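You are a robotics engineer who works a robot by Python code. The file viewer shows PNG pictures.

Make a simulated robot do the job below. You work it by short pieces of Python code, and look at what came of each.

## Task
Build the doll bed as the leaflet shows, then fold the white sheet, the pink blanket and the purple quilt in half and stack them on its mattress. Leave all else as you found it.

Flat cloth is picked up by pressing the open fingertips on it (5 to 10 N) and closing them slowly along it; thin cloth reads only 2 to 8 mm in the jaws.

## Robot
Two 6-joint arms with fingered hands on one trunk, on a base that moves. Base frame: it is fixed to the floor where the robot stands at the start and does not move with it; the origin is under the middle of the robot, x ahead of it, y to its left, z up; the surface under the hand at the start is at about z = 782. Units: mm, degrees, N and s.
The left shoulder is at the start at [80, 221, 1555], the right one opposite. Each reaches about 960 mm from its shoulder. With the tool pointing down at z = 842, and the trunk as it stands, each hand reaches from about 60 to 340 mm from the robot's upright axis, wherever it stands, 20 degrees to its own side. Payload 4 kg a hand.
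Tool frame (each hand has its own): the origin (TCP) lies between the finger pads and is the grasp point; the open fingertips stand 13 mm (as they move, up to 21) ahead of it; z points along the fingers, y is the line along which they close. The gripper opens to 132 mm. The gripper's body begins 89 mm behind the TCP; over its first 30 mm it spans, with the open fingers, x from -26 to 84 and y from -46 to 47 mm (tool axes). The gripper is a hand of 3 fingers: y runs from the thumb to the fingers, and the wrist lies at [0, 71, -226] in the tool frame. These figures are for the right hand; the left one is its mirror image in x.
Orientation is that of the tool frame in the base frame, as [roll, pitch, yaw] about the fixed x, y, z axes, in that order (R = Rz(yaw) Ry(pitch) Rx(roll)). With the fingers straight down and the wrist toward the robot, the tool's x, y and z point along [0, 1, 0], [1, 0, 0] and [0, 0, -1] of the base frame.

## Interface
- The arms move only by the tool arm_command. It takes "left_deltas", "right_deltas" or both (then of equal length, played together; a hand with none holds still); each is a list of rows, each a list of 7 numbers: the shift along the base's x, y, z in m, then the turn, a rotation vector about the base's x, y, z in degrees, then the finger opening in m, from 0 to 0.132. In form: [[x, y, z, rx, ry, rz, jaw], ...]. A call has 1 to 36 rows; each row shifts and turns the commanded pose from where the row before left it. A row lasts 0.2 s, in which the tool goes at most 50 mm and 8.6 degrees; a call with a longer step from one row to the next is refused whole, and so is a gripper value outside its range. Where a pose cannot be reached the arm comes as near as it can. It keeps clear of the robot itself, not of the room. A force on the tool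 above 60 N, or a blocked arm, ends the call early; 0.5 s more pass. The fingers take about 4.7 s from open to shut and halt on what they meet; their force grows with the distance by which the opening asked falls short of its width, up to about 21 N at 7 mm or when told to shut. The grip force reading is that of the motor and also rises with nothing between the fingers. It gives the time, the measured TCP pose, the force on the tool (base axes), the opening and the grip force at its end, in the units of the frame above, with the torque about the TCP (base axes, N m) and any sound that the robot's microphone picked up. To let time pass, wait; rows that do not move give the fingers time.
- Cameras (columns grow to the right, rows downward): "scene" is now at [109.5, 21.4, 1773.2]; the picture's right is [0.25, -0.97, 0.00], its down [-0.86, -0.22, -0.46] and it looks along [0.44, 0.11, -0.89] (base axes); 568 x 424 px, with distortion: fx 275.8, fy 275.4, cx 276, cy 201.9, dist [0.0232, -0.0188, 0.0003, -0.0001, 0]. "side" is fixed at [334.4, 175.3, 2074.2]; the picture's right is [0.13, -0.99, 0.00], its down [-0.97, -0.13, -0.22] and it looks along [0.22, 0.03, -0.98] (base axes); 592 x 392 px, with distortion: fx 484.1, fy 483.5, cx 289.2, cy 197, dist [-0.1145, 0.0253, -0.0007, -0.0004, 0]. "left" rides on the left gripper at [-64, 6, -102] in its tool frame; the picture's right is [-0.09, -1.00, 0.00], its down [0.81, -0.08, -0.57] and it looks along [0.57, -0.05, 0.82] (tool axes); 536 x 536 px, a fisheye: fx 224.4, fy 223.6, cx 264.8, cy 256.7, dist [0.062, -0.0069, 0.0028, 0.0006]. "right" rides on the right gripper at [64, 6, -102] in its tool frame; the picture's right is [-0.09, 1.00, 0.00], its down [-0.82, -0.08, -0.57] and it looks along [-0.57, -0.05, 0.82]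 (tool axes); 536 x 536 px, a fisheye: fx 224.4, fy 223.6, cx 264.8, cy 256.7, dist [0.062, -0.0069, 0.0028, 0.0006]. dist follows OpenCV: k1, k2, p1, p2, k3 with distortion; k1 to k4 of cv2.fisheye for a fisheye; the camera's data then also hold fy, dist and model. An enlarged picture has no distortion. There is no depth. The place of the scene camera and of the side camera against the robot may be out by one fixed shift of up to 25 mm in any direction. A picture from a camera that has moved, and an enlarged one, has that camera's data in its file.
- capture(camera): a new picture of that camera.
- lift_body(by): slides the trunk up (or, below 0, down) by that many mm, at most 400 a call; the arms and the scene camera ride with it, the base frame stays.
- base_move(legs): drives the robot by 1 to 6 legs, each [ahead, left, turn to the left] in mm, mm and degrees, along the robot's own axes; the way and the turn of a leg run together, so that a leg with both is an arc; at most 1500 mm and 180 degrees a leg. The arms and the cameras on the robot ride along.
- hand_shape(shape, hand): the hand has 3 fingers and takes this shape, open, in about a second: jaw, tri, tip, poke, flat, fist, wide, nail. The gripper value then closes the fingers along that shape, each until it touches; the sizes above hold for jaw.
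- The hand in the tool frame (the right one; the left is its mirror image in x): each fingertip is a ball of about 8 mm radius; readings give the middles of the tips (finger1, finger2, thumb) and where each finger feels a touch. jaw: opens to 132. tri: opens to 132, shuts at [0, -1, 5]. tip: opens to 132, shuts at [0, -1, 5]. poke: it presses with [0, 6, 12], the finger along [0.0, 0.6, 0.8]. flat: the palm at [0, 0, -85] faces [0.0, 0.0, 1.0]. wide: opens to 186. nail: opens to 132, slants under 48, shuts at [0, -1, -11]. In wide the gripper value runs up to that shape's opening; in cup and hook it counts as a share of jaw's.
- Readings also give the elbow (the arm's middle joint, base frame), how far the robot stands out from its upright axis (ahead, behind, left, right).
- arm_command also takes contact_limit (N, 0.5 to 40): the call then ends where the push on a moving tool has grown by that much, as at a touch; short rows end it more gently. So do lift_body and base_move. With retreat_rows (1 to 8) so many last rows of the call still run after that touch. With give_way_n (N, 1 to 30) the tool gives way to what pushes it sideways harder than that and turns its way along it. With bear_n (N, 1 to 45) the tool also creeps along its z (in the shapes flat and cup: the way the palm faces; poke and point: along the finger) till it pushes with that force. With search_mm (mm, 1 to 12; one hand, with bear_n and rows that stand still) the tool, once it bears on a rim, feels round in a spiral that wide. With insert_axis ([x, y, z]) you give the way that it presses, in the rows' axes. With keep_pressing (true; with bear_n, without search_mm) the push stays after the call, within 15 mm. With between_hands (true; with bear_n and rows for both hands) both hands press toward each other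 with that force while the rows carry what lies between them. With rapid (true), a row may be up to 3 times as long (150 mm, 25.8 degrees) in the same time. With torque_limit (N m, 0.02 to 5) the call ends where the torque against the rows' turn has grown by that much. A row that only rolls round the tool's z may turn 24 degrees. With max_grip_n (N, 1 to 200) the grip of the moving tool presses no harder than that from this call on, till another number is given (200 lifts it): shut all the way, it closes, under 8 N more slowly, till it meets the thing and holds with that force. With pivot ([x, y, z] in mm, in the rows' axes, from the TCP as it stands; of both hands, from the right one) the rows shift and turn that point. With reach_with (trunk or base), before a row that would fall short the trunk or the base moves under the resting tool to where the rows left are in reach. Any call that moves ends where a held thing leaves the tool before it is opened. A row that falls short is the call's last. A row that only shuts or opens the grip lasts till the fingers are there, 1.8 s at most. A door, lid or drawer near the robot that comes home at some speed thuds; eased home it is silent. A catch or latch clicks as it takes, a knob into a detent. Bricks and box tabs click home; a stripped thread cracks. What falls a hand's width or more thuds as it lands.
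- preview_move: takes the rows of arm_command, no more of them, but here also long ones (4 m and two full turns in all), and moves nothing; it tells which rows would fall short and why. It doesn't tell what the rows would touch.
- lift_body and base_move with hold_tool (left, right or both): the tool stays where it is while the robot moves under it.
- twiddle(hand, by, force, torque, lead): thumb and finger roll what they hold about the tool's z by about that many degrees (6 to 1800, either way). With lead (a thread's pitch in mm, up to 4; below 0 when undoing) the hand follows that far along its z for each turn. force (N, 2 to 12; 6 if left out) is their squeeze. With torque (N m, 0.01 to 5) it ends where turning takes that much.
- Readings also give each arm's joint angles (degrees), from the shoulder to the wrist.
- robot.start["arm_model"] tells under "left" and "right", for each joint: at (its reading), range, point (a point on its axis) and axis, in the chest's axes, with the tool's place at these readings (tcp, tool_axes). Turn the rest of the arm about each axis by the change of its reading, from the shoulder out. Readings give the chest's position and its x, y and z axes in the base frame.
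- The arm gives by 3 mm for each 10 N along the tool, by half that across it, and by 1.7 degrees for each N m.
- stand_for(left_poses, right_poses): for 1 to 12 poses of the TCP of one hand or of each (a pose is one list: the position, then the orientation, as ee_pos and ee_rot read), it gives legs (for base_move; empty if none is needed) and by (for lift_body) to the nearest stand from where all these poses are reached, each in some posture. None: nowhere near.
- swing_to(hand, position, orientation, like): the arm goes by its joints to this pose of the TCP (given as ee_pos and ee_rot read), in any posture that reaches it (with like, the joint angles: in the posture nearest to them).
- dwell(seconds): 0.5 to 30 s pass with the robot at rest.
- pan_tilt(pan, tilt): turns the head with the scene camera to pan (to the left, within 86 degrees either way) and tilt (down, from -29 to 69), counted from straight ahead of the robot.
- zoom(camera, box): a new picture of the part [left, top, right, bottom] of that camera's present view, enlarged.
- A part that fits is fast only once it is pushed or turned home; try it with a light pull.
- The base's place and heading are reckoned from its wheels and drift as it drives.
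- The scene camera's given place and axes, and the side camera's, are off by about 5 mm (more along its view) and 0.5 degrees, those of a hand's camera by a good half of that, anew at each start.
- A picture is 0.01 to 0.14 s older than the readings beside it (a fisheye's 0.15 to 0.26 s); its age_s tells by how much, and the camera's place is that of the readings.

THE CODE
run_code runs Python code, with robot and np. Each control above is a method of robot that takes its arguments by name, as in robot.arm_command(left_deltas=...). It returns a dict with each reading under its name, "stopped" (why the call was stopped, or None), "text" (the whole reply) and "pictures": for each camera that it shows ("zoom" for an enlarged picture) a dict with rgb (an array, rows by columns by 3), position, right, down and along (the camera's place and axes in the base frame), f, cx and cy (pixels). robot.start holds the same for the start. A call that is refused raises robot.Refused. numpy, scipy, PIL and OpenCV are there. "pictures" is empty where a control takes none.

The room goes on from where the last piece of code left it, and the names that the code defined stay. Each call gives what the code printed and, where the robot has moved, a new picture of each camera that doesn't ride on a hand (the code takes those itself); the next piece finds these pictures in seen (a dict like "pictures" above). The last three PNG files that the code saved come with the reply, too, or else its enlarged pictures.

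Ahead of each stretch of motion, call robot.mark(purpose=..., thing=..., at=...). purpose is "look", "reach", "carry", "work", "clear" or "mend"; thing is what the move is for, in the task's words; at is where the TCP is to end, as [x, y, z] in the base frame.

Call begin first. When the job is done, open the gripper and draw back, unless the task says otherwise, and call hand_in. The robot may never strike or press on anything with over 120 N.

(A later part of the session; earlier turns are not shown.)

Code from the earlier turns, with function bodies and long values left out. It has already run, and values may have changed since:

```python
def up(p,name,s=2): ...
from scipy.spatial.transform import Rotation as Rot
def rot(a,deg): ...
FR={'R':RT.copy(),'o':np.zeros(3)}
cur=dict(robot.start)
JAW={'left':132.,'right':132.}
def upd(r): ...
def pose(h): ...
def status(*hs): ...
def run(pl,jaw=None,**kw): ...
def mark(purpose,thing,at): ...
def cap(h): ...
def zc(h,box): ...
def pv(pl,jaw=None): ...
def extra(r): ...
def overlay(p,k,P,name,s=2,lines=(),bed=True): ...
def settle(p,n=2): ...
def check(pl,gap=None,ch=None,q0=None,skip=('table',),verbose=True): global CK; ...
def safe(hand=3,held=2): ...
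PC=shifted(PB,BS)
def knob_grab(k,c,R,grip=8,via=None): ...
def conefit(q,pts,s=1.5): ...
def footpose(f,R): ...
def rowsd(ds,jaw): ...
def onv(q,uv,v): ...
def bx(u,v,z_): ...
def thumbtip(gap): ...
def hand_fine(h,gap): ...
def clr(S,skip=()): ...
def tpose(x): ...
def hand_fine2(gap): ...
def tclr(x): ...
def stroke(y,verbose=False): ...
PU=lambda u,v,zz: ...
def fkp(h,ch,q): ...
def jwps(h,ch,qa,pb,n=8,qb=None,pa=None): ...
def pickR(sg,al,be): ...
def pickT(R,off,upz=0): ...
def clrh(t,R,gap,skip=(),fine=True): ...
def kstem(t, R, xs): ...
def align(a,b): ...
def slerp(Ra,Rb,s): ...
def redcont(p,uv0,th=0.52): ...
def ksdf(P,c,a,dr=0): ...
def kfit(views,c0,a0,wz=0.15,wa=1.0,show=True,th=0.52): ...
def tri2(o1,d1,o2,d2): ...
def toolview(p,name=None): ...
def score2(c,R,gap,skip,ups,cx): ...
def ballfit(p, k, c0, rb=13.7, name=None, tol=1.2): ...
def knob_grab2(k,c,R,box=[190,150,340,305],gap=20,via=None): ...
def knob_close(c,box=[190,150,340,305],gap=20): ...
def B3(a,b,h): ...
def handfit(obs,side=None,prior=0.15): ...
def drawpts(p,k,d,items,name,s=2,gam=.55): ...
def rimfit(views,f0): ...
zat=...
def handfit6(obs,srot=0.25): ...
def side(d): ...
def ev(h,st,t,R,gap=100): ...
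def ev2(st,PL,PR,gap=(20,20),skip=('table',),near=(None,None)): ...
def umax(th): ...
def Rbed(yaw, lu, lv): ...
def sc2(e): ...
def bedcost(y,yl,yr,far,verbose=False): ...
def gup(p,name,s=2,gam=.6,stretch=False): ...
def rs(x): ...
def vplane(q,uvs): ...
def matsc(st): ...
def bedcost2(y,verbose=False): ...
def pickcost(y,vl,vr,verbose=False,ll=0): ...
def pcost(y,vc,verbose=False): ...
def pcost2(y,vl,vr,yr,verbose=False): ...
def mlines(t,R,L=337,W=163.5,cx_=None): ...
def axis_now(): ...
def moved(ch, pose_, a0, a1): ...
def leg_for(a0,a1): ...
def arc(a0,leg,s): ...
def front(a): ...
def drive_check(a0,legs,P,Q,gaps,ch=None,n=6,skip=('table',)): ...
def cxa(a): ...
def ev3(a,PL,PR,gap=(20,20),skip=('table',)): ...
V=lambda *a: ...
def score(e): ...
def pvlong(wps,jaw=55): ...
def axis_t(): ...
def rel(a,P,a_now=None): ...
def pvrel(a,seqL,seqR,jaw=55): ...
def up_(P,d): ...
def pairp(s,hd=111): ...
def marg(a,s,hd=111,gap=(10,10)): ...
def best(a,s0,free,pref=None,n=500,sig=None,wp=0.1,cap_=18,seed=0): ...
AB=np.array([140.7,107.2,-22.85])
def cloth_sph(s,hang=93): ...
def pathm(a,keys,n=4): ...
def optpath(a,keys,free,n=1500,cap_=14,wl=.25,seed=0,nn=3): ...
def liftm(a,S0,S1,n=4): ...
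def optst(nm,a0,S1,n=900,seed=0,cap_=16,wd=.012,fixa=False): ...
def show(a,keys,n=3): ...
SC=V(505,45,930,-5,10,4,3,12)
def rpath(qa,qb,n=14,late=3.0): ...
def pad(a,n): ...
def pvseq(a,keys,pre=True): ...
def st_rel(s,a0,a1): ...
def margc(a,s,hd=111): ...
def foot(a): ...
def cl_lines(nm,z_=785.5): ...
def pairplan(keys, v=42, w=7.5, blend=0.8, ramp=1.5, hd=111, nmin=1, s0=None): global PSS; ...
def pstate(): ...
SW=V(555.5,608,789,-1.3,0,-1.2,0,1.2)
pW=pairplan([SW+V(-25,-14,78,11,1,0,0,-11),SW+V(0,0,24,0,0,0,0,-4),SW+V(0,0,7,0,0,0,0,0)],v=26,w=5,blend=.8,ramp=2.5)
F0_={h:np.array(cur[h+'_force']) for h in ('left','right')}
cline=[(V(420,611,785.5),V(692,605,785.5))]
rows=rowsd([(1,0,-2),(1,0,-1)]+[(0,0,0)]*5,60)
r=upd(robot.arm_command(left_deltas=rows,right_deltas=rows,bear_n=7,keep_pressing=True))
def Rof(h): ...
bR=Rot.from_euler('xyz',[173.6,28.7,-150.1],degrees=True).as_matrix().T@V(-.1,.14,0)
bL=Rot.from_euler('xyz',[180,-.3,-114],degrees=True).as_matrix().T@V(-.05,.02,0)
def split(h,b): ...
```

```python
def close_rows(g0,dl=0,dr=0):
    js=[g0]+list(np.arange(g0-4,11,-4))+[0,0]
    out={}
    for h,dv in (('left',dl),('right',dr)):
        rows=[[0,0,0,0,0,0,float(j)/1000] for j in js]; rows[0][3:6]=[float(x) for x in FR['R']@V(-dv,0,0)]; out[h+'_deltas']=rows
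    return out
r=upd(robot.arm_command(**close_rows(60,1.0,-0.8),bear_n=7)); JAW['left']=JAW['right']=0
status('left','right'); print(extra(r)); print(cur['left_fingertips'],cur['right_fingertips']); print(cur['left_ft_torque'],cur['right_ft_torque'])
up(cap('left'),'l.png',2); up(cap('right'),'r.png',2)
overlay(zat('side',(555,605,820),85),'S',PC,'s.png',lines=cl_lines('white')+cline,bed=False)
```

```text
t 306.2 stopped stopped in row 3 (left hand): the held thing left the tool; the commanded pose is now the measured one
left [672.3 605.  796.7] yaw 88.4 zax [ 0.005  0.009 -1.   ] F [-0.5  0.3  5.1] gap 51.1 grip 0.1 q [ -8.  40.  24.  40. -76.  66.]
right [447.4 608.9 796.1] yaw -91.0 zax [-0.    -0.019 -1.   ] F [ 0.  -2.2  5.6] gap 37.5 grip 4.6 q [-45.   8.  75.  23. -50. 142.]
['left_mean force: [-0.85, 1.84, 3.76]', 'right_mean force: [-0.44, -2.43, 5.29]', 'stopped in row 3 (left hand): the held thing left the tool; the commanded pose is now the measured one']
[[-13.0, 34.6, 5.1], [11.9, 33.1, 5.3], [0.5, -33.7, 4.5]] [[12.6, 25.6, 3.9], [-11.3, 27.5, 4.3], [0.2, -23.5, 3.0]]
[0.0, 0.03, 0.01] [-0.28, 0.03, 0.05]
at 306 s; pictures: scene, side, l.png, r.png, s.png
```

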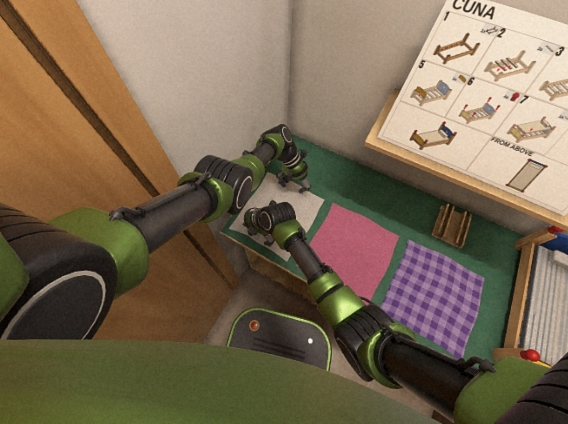

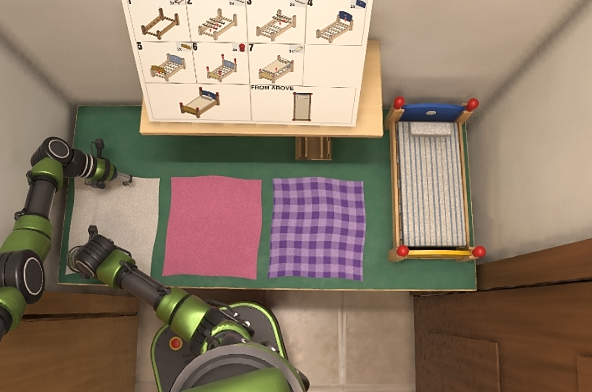

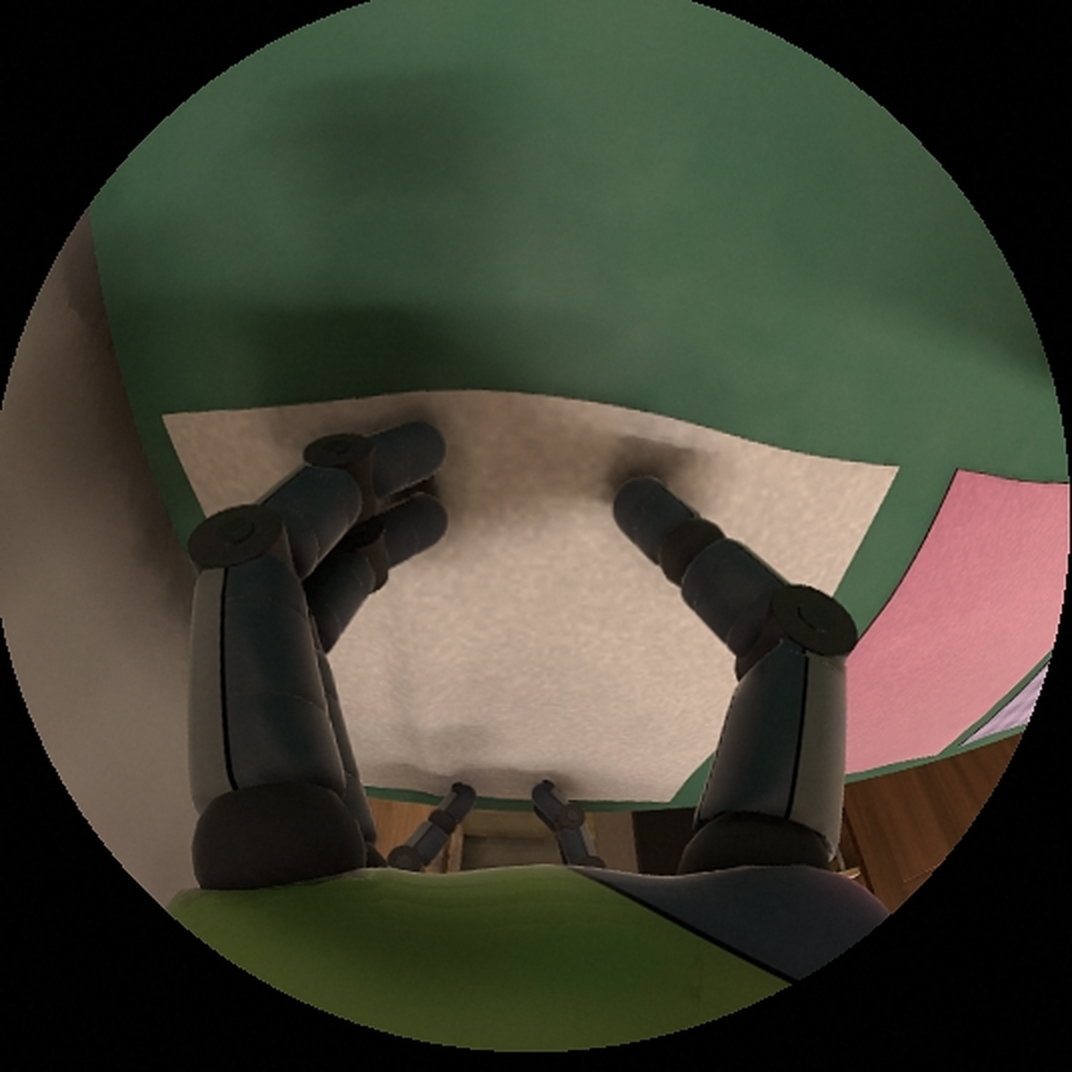

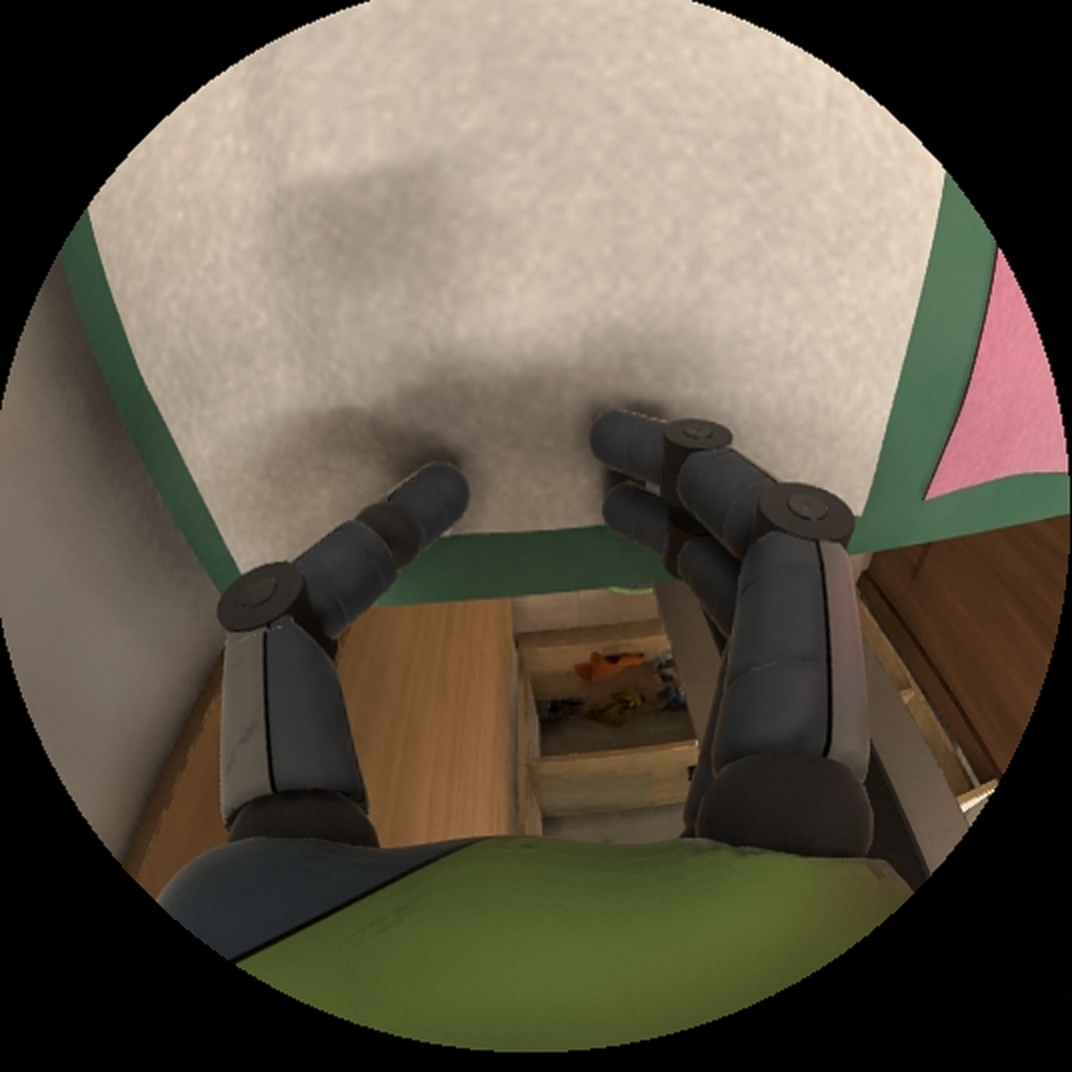

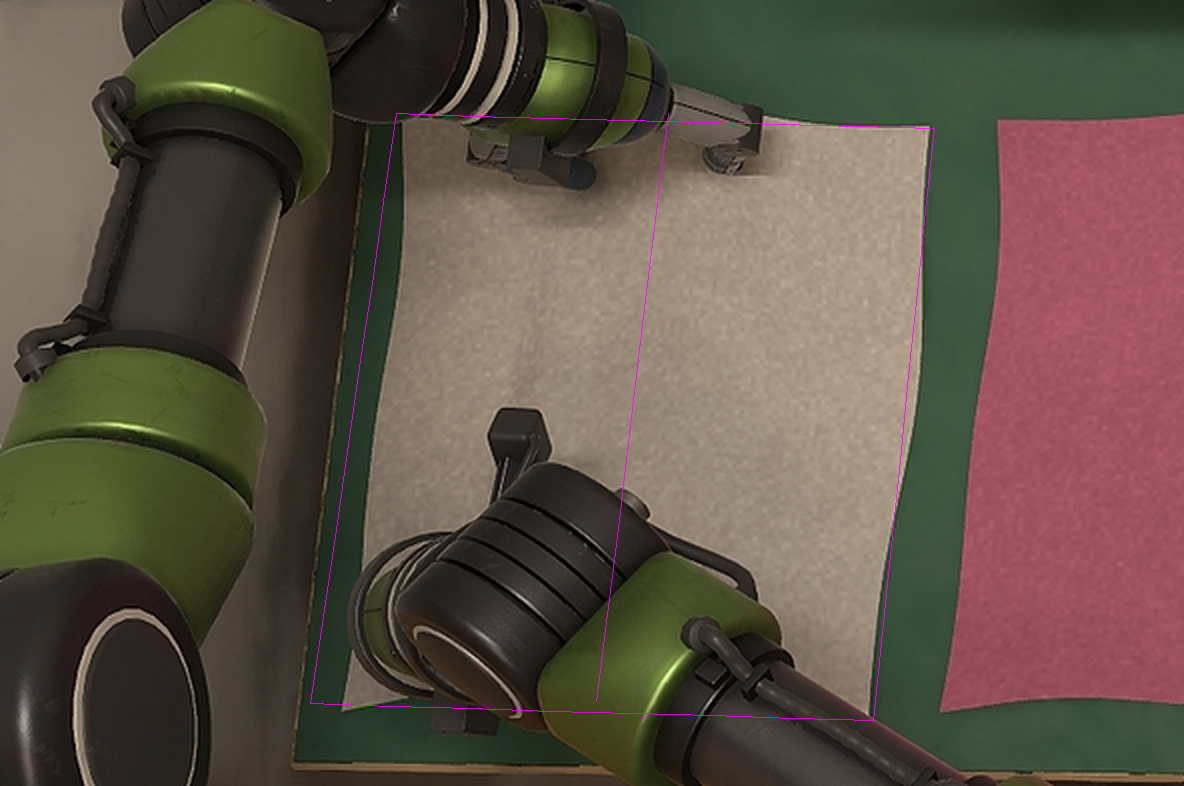

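```python
rl=rowsd([(0,0,0)]*2,cur['left_finger_gap'])+rowsd([(0,0,0)]*3,0); rr=rowsd([(0,0,0)]*2,cur['right_finger_gap'])+rowsd([(0,0,0)]*3,0)
r=upd(robot.arm_command(left_deltas=rl,right_deltas=rr,bear_n=7))
status('left','right'); print(extra(r)); print(cur['left_fingertips'],cur['right_fingertips']); print(cur['left_ft_torque'],cur['right_ft_torque'])
up(cap('left'),'l.png',2); up(cap('right'),'r.png',2)
overlay(zat('side',(555,605,820),85),'S',PC,'s.png',lines=cl_lines('white')+cline,bed=False)
```

```text
t 310.1 stopped None
left [672.  605.2 794.1] yaw 88.5 zax [ 0.007  0.01  -1.   ] F [0.4 0.5 4.1] gap 9.0 grip 20.7 q [ -8.  41.  22.  40. -75.  65.]
right [447.7 608.8 797.2] yaw -91.1 zax [ 0.001 -0.016 -1.   ] F [-1.1 -2.6  7.5] gap 2.8 grip 20.7 q [-45.   8.  75.  23. -50. 142.]
['left_mean force: [-1.48, 0.56, 6.28]', 'right_mean force: [-0.5, -0.28, 7.35]']
[[-12.3, 7.1, 2.2], [12.0, 5.6, 3.9], [0.2, -4.6, 0.1]] [[11.7, 5.7, 5.3], [-12.1, 11.7, 1.2], [0.8, 2.0, -0.8]]
[0.01, 0.02, 0.0] [-0.1, -0.05, -0.04]
at 310 s; pictures: scene, side, l.png, r.png, s.png
```

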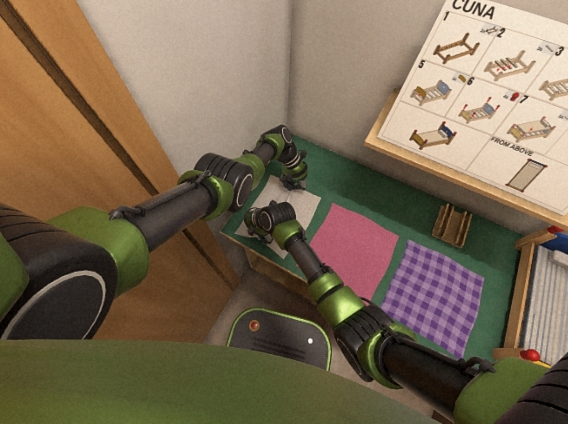

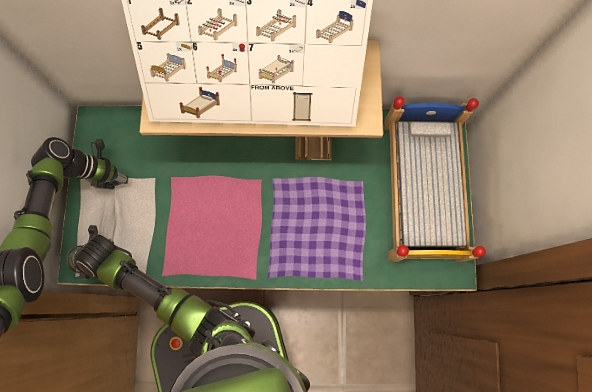

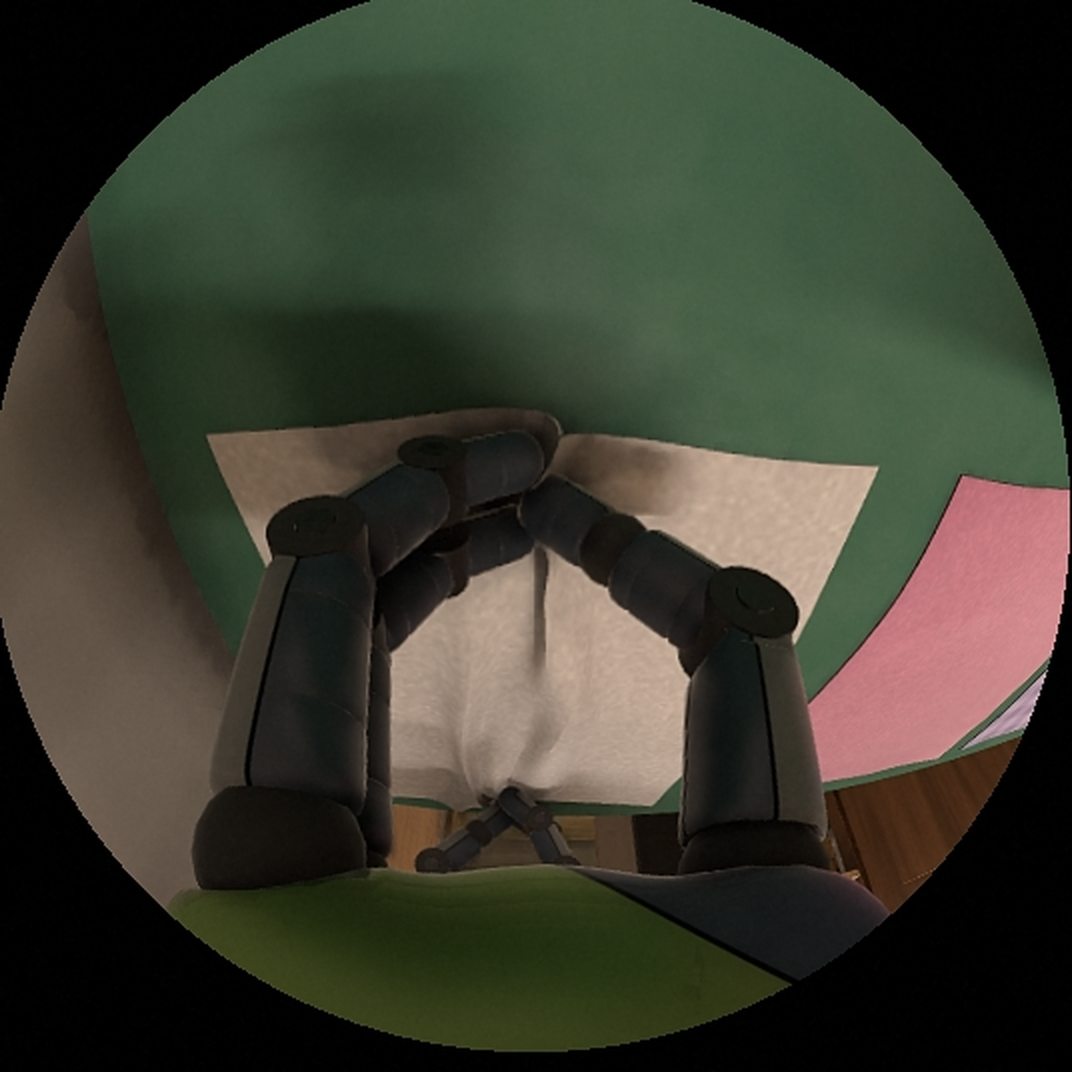

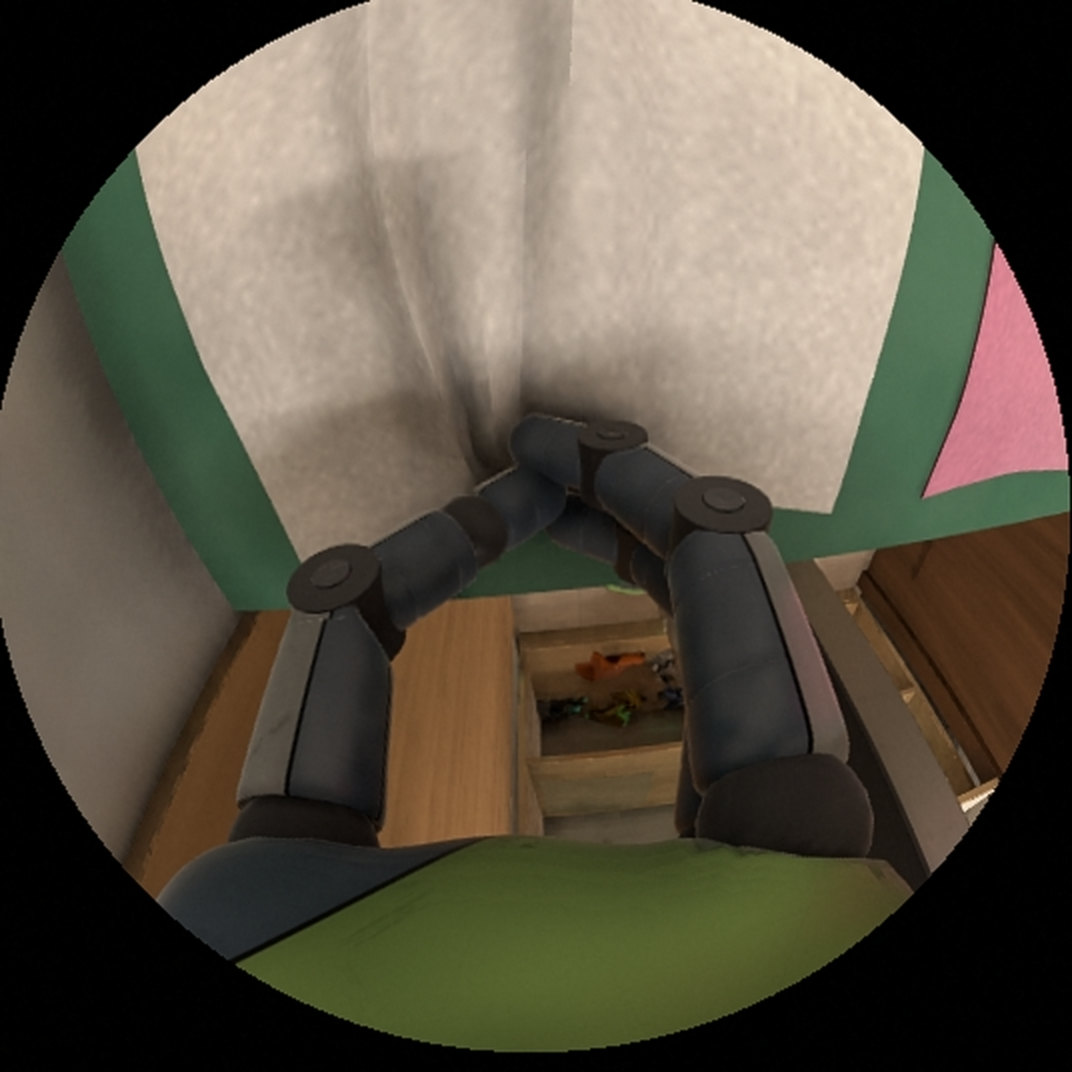

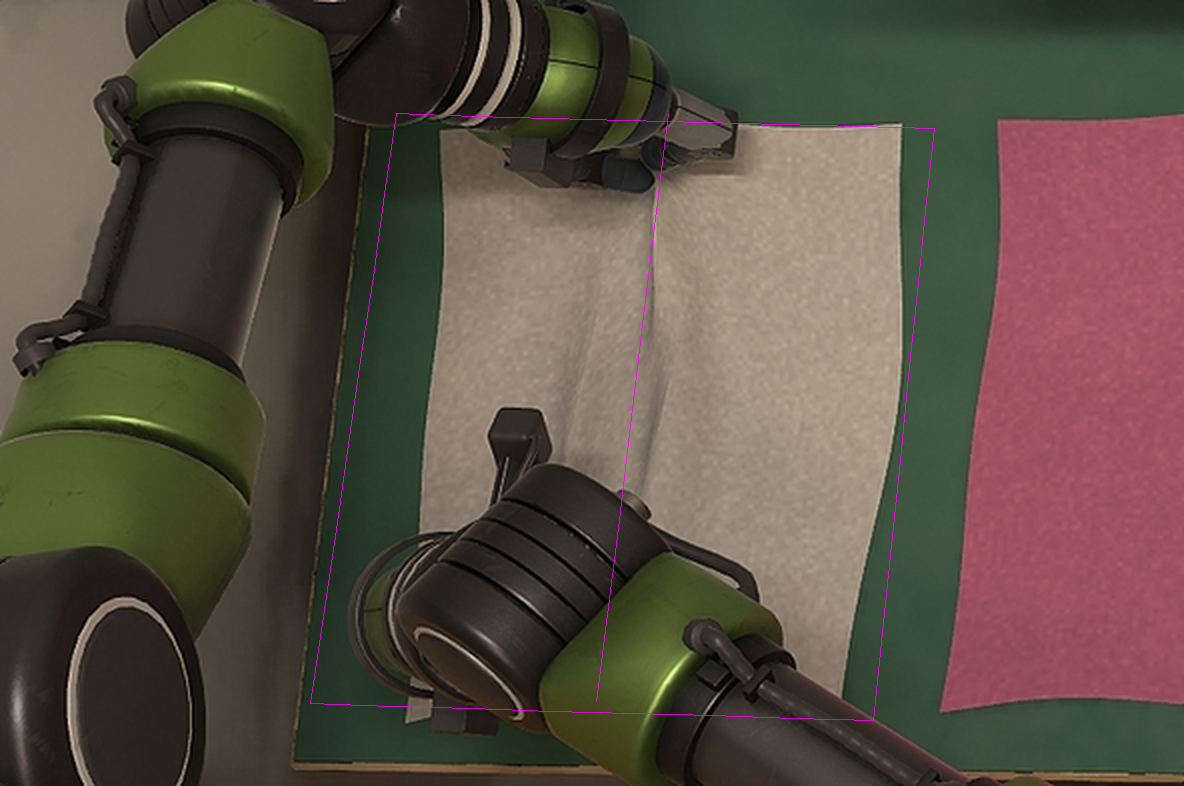

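```python
PS,HD=pstate(); print(PS.round(1),HD)
mark('work','white sheet',(500,570,930))
rows_=[(0,0,2),(0,0,4),(-1,-1,6),(-2,-1,8),(-2,-1,7),(-1,-1,4)]
pl0={h:pose(h) for h in ('left','right')}; cs=np.cumsum(np.array(rows_,float),0)
pU={'left':[(pl0['left'][0]+c,pl0['left'][1]) for c in cs],'right':[(pl0['right'][0]+c,rot([1,0,0],5*c[2]/31)@pl0['right'][1]) for c in cs]}
check(pU,gap=10); assert pv(pU)
r=run(settle(pU,1)); status('left','right'); print(extra(r)); print(cur['left_fingertips'],cur['right_fingertips'])
up(cap('left'),'l.png',2); up(cap('right'),'r.png',2)
overlay(zat('side',(555,605,820),85),'S',PC,'s.png',lines=cl_lines('white')+cline,bed=False)
```

```text
[559.9 607.  787.7  -0.9   0.4  -0.6   0.1   0.9] 112.17873558142661
left 6 rows; joint margin (14, 0, 2) arm (39.2, 'ldoor4', 0) hand (76.6, 'lwall8', 0) held (999,) dq 6 q end [ -8.  34.  41.  39. -84.  73.]
right 6 rows; joint margin (30, 0, 5) arm (168.6, 'ldoor12', 0) hand (100.4, 'lwall27', 0) held (999,) dq 3 q end [-44.   4.  84.  26. -51. 141.]
  arm to arm (33, 4, 7, 12)
["left joints allow a turn about the tool's z of: [30.0, -70.0]", "right joints allow a turn about the tool's z of: [20.0, -80.0]", 'stops so far: 1']
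t 312.6 stopped None
left [664.7 601.7 823.7] yaw 88.5 zax [ 0.005  0.009 -1.   ] F [ 0.1 -0.  -0.4] gap 8.7 grip 20.9 q [ -8.  32.  44.  39. -85.  74.]
right [441.5 604.7 825.3] yaw -91.2 zax [-0.     0.073 -0.997] F [0.7 0.4 0.6] gap 0.0 grip 20.8 q [-44.   4.  85.  26. -51. 141.]
[]
[[-12.3, 7.1, 2.2], [12.0, 5.6, 3.9], [-0.4, -3.9, -0.8]] [[12.2, 3.9, 5.7], [-11.9, 9.4, 2.1], [0.6, 1.9, 0.9]]
at 313 s; pictures: scene, side, l.png, r.png, s.png
```

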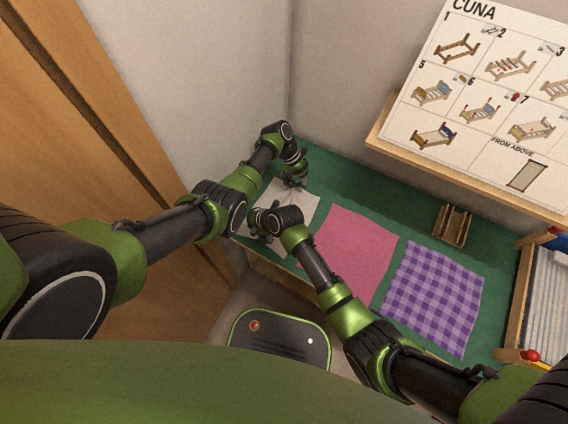

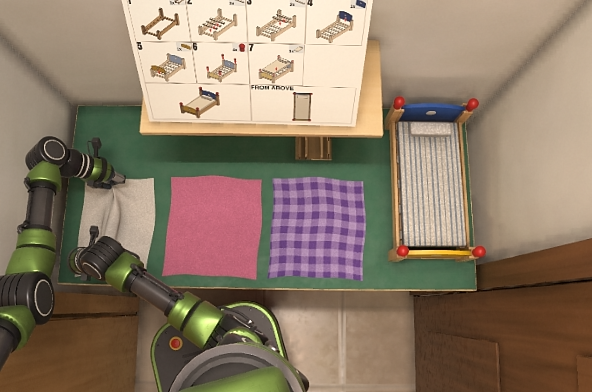

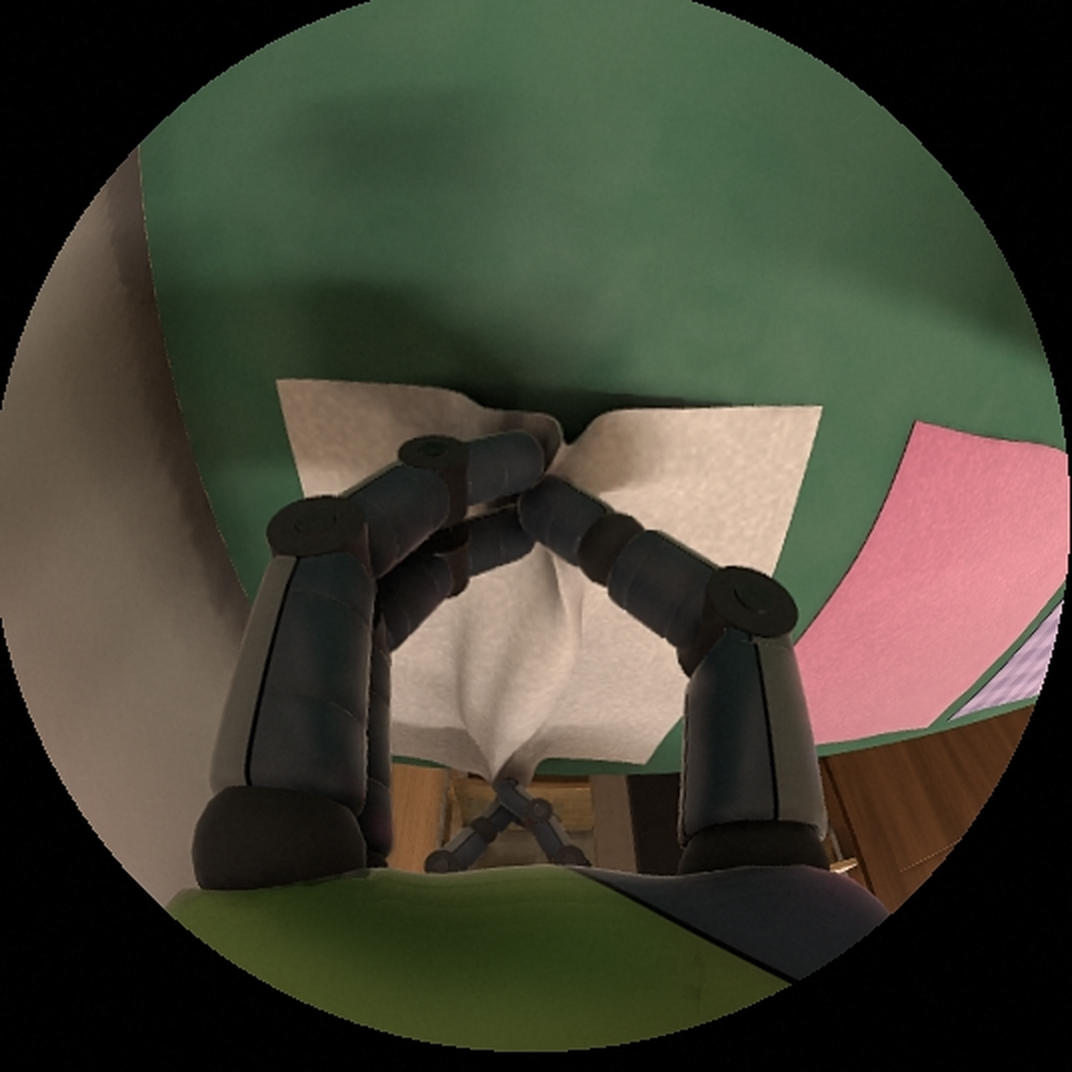

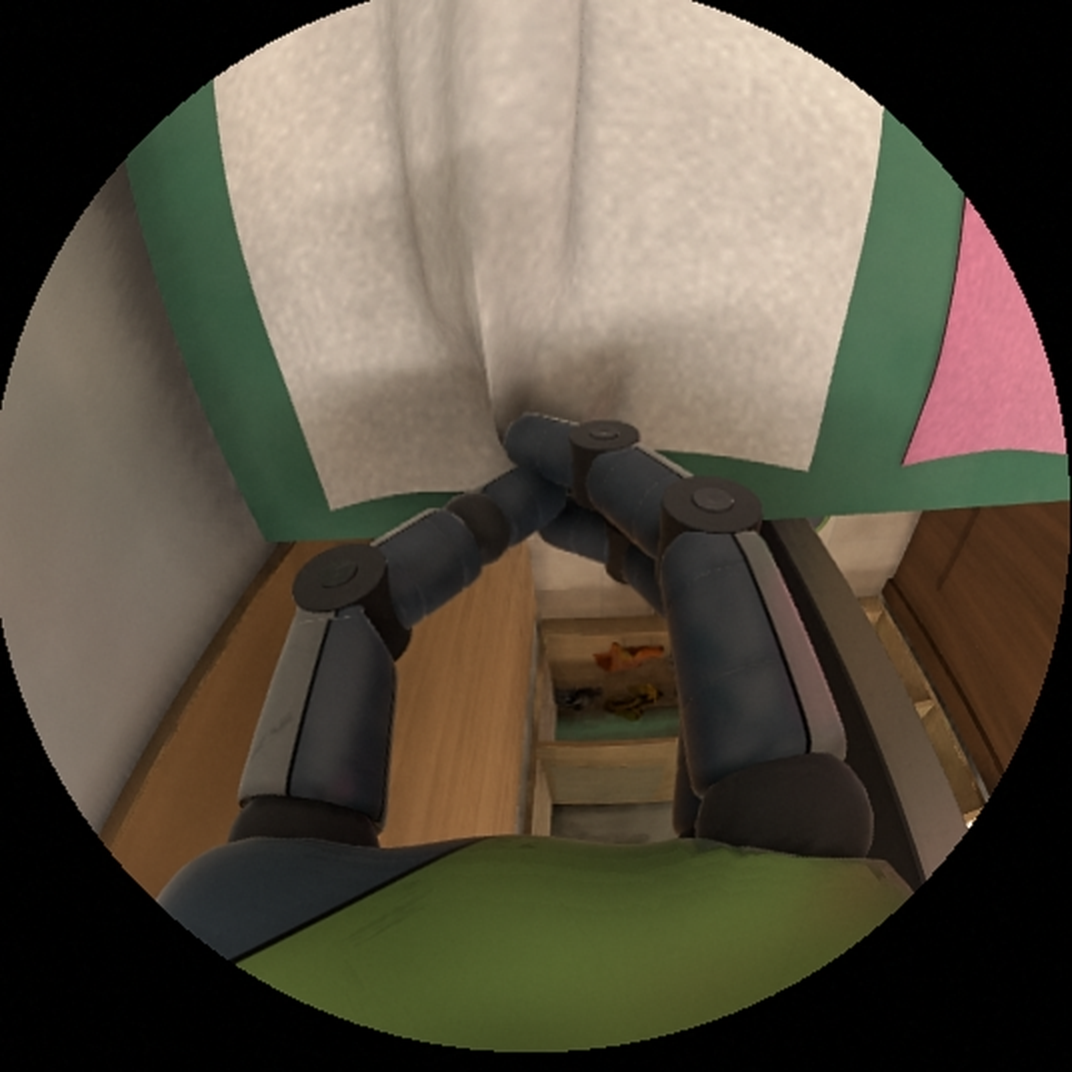

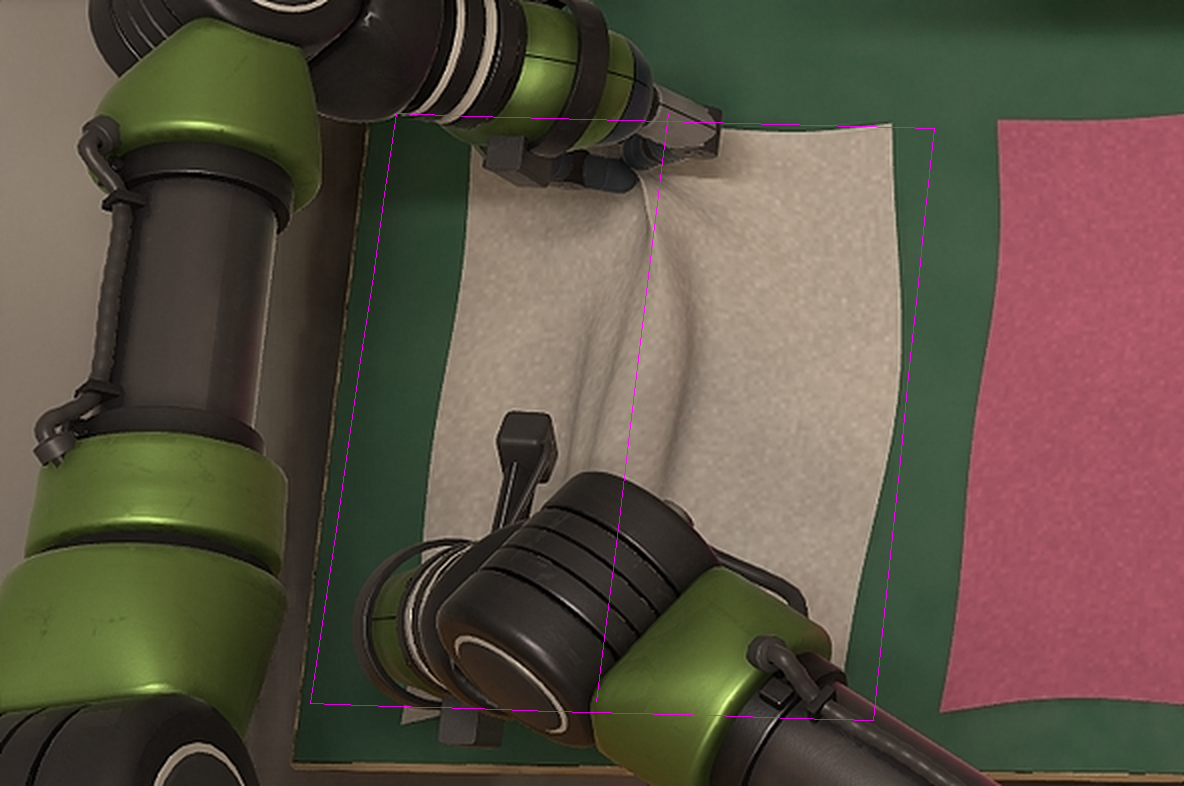

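```python
def gam(p,g=.6):
    q=dict(p); q['rgb']=(255*(p['rgb']/255.)**g).astype('uint8'); return q
up(gam(zc('left',[195,335,315,445])),'l.png',2); up(gam(zc('right',[200,170,330,300])),'r.png',2)
up(gam(zat('scene',(500,605,810),55)),'c.png',2)
```

```text
at 313 s; pictures: l.png, r.png, c.png
```

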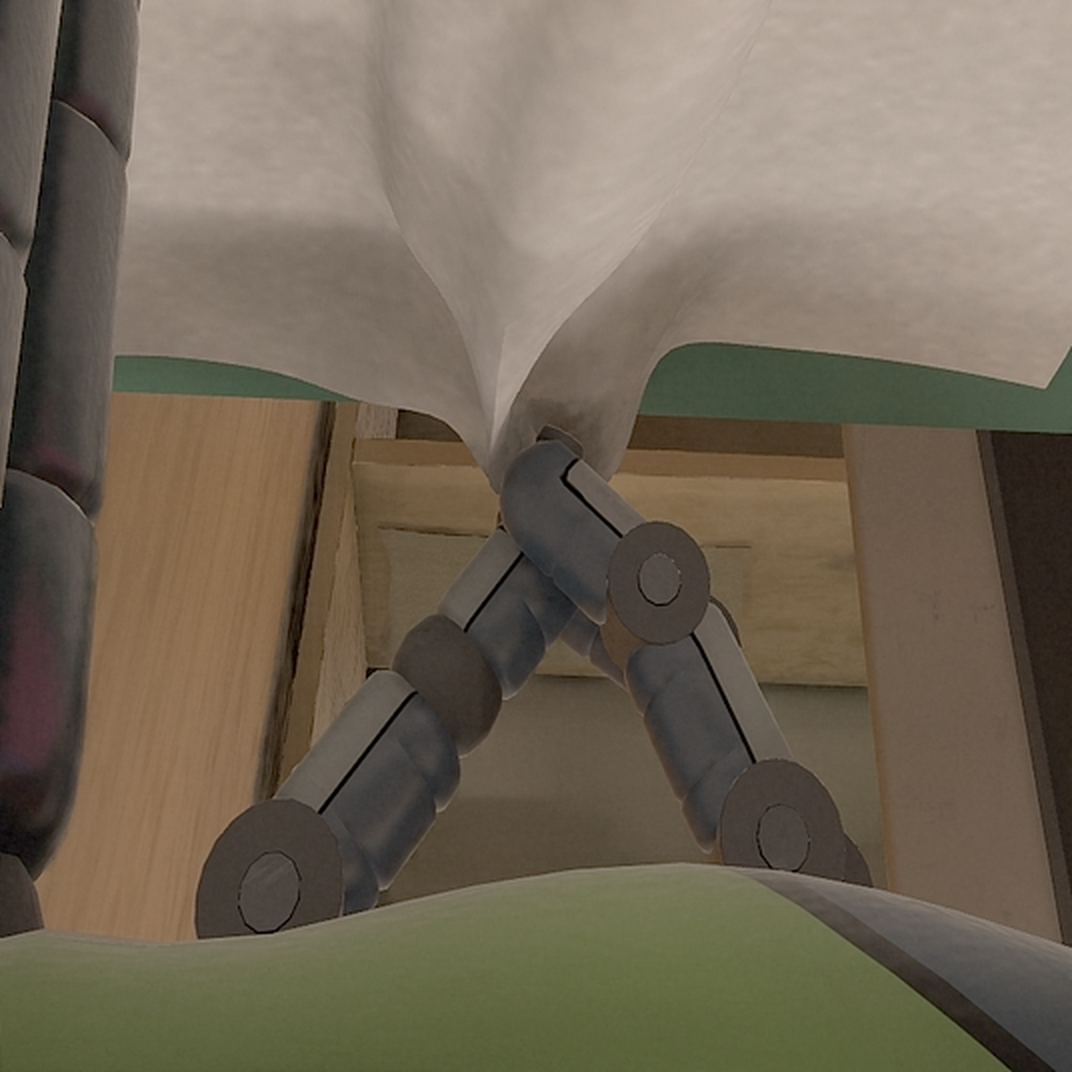

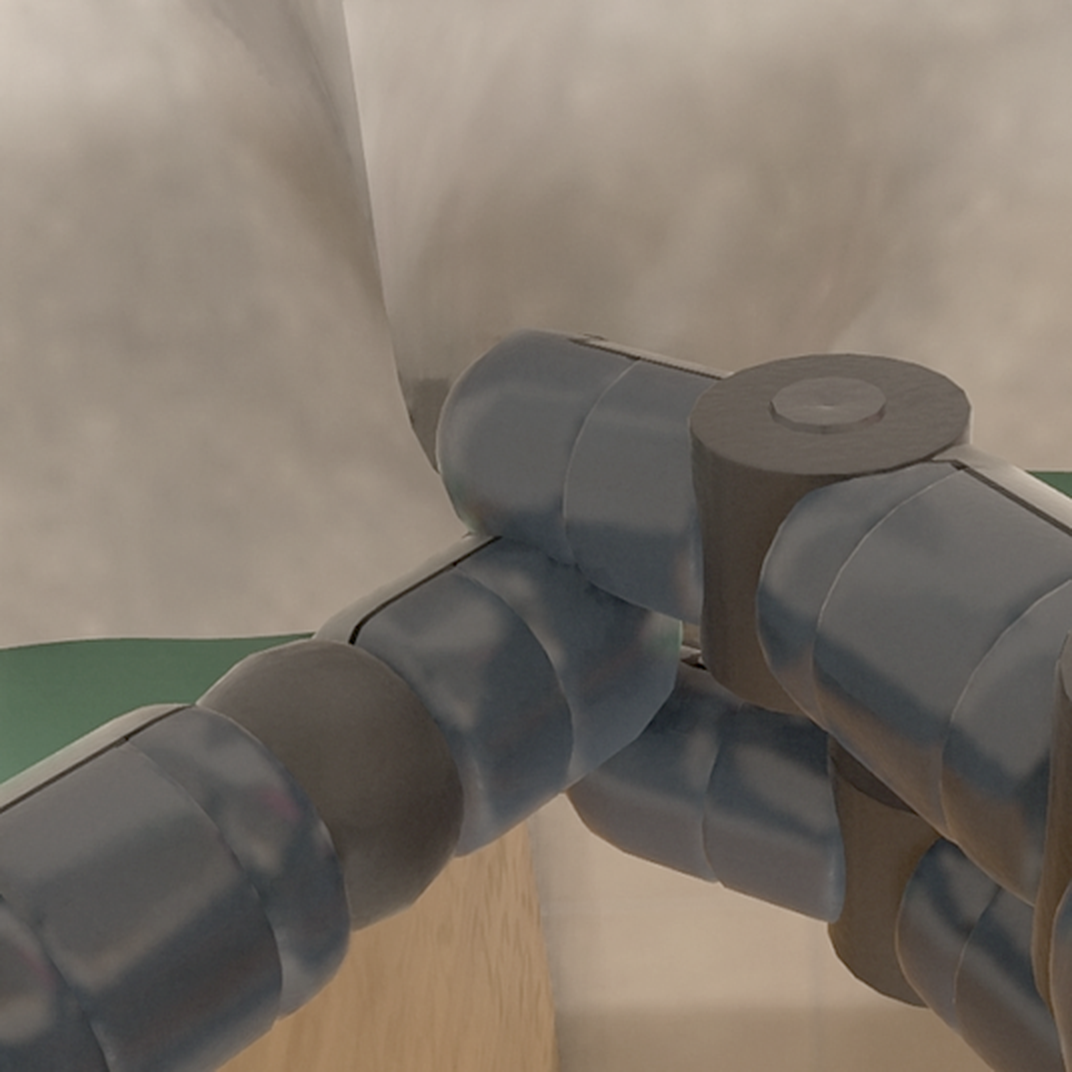

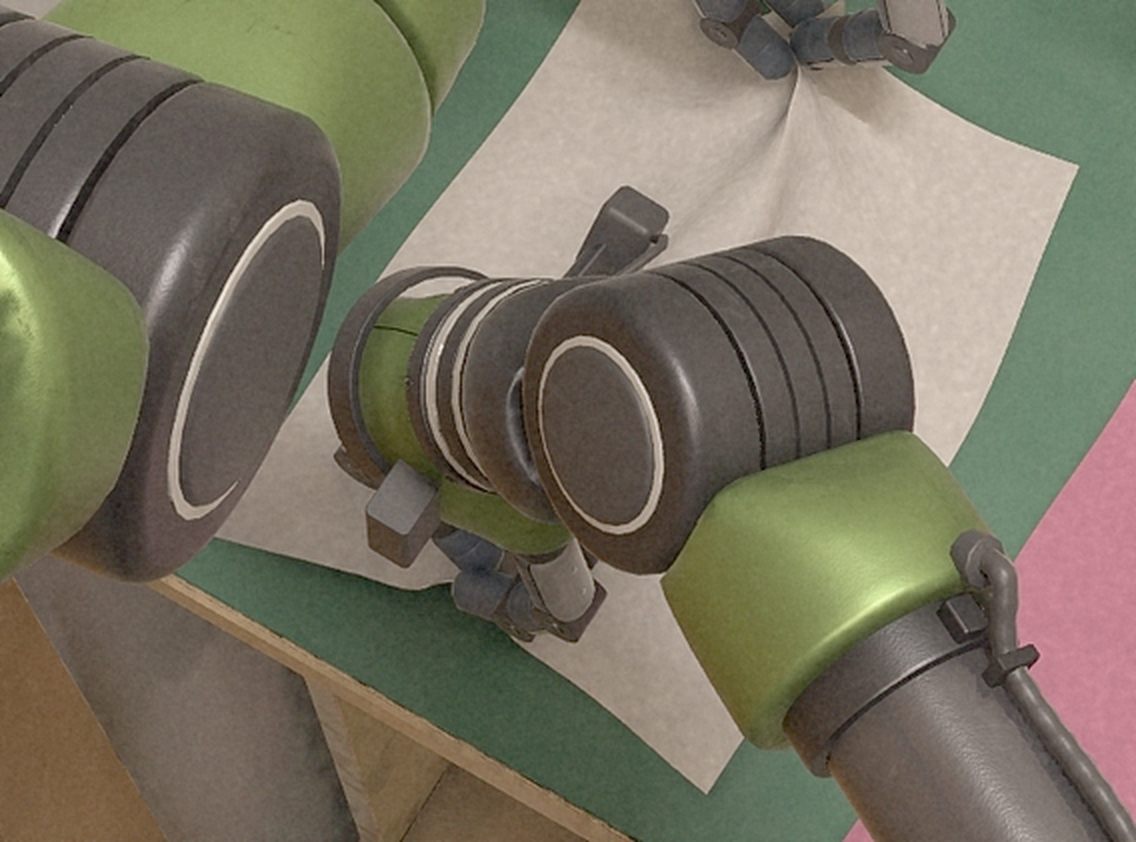

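```python
PS,HD=pstate(); print(PS.round(1),HD); HD=112
AWn=axis_t(); CW=st_rel(SC,AB,AWn); CW[2]=935
pL1=pairplan([V(535,592,885,10,1,0,0,-16),CW],v=26,w=5,blend=1,ramp=2.5,hd=HD)
check(pL1,gap=10)
if safe() and CK['aa']>18 and pv(pL1):
    r=run(settle(pL1,2)); status('left','right'); print(extra(r))
    up(gam(cap('left')),'l.png',2); up(gam(cap('right')),'r.png',2); up(gam(zat('scene',(430,540,880),75)),'c.png',2)
```

```text
[553.1 603.5 816.5  -0.9   0.3  -0.5  -0.1  -4.2] 111.66035689546699
left 14 rows; joint margin (18, 13, 1) arm (32.1, 'lwall12', 4) hand (70.1, 'lwall8', 4) held (999,) dq 8 q end [ -5.  -8. 116.  36. -81. 113.]
right 14 rows; joint margin (15, 11, 1) arm (194.4, 'ldoor12', 0) hand (111.3, 'lwall27', 0) held (999,) dq 5 q end [-56. -11. 121.  20. -91. 130.]
  arm to arm (36, 0, 7, 12)
["left joints allow a turn about the tool's z of: [40.0, -60.0]", "right joints allow a turn about the tool's z of: [30.0, -60.0]", 'stops so far: 1', 'stopped in row 10 (right hand): the held thing left the tool; the commanded pose is now the measured one']
t 315.0 stopped stopped in row 10 (right hand): the held thing left the tool; the commanded pose is now the measured one
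left [575.3 607.7 920.4] yaw 112.8 zax [ 0.112  0.008 -0.994] F [0.7 0.  0.5] gap 8.4 grip 21.3 q [ -6.   6.  98.  40. -88. 104.]
right [369.7 520.4 920.6] yaw -67.2 zax [ 0.021  0.026 -0.999] F [0.2 0.4 0.8] gap 0.0 grip 12.7 q [-45.  -9. 114.  31. -78. 128.]
['stopped in row 10 (right hand): the held thing left the tool; the commanded pose is now the measured one']
at 316 s; pictures: scene, side, l.png, r.png, c.png
```

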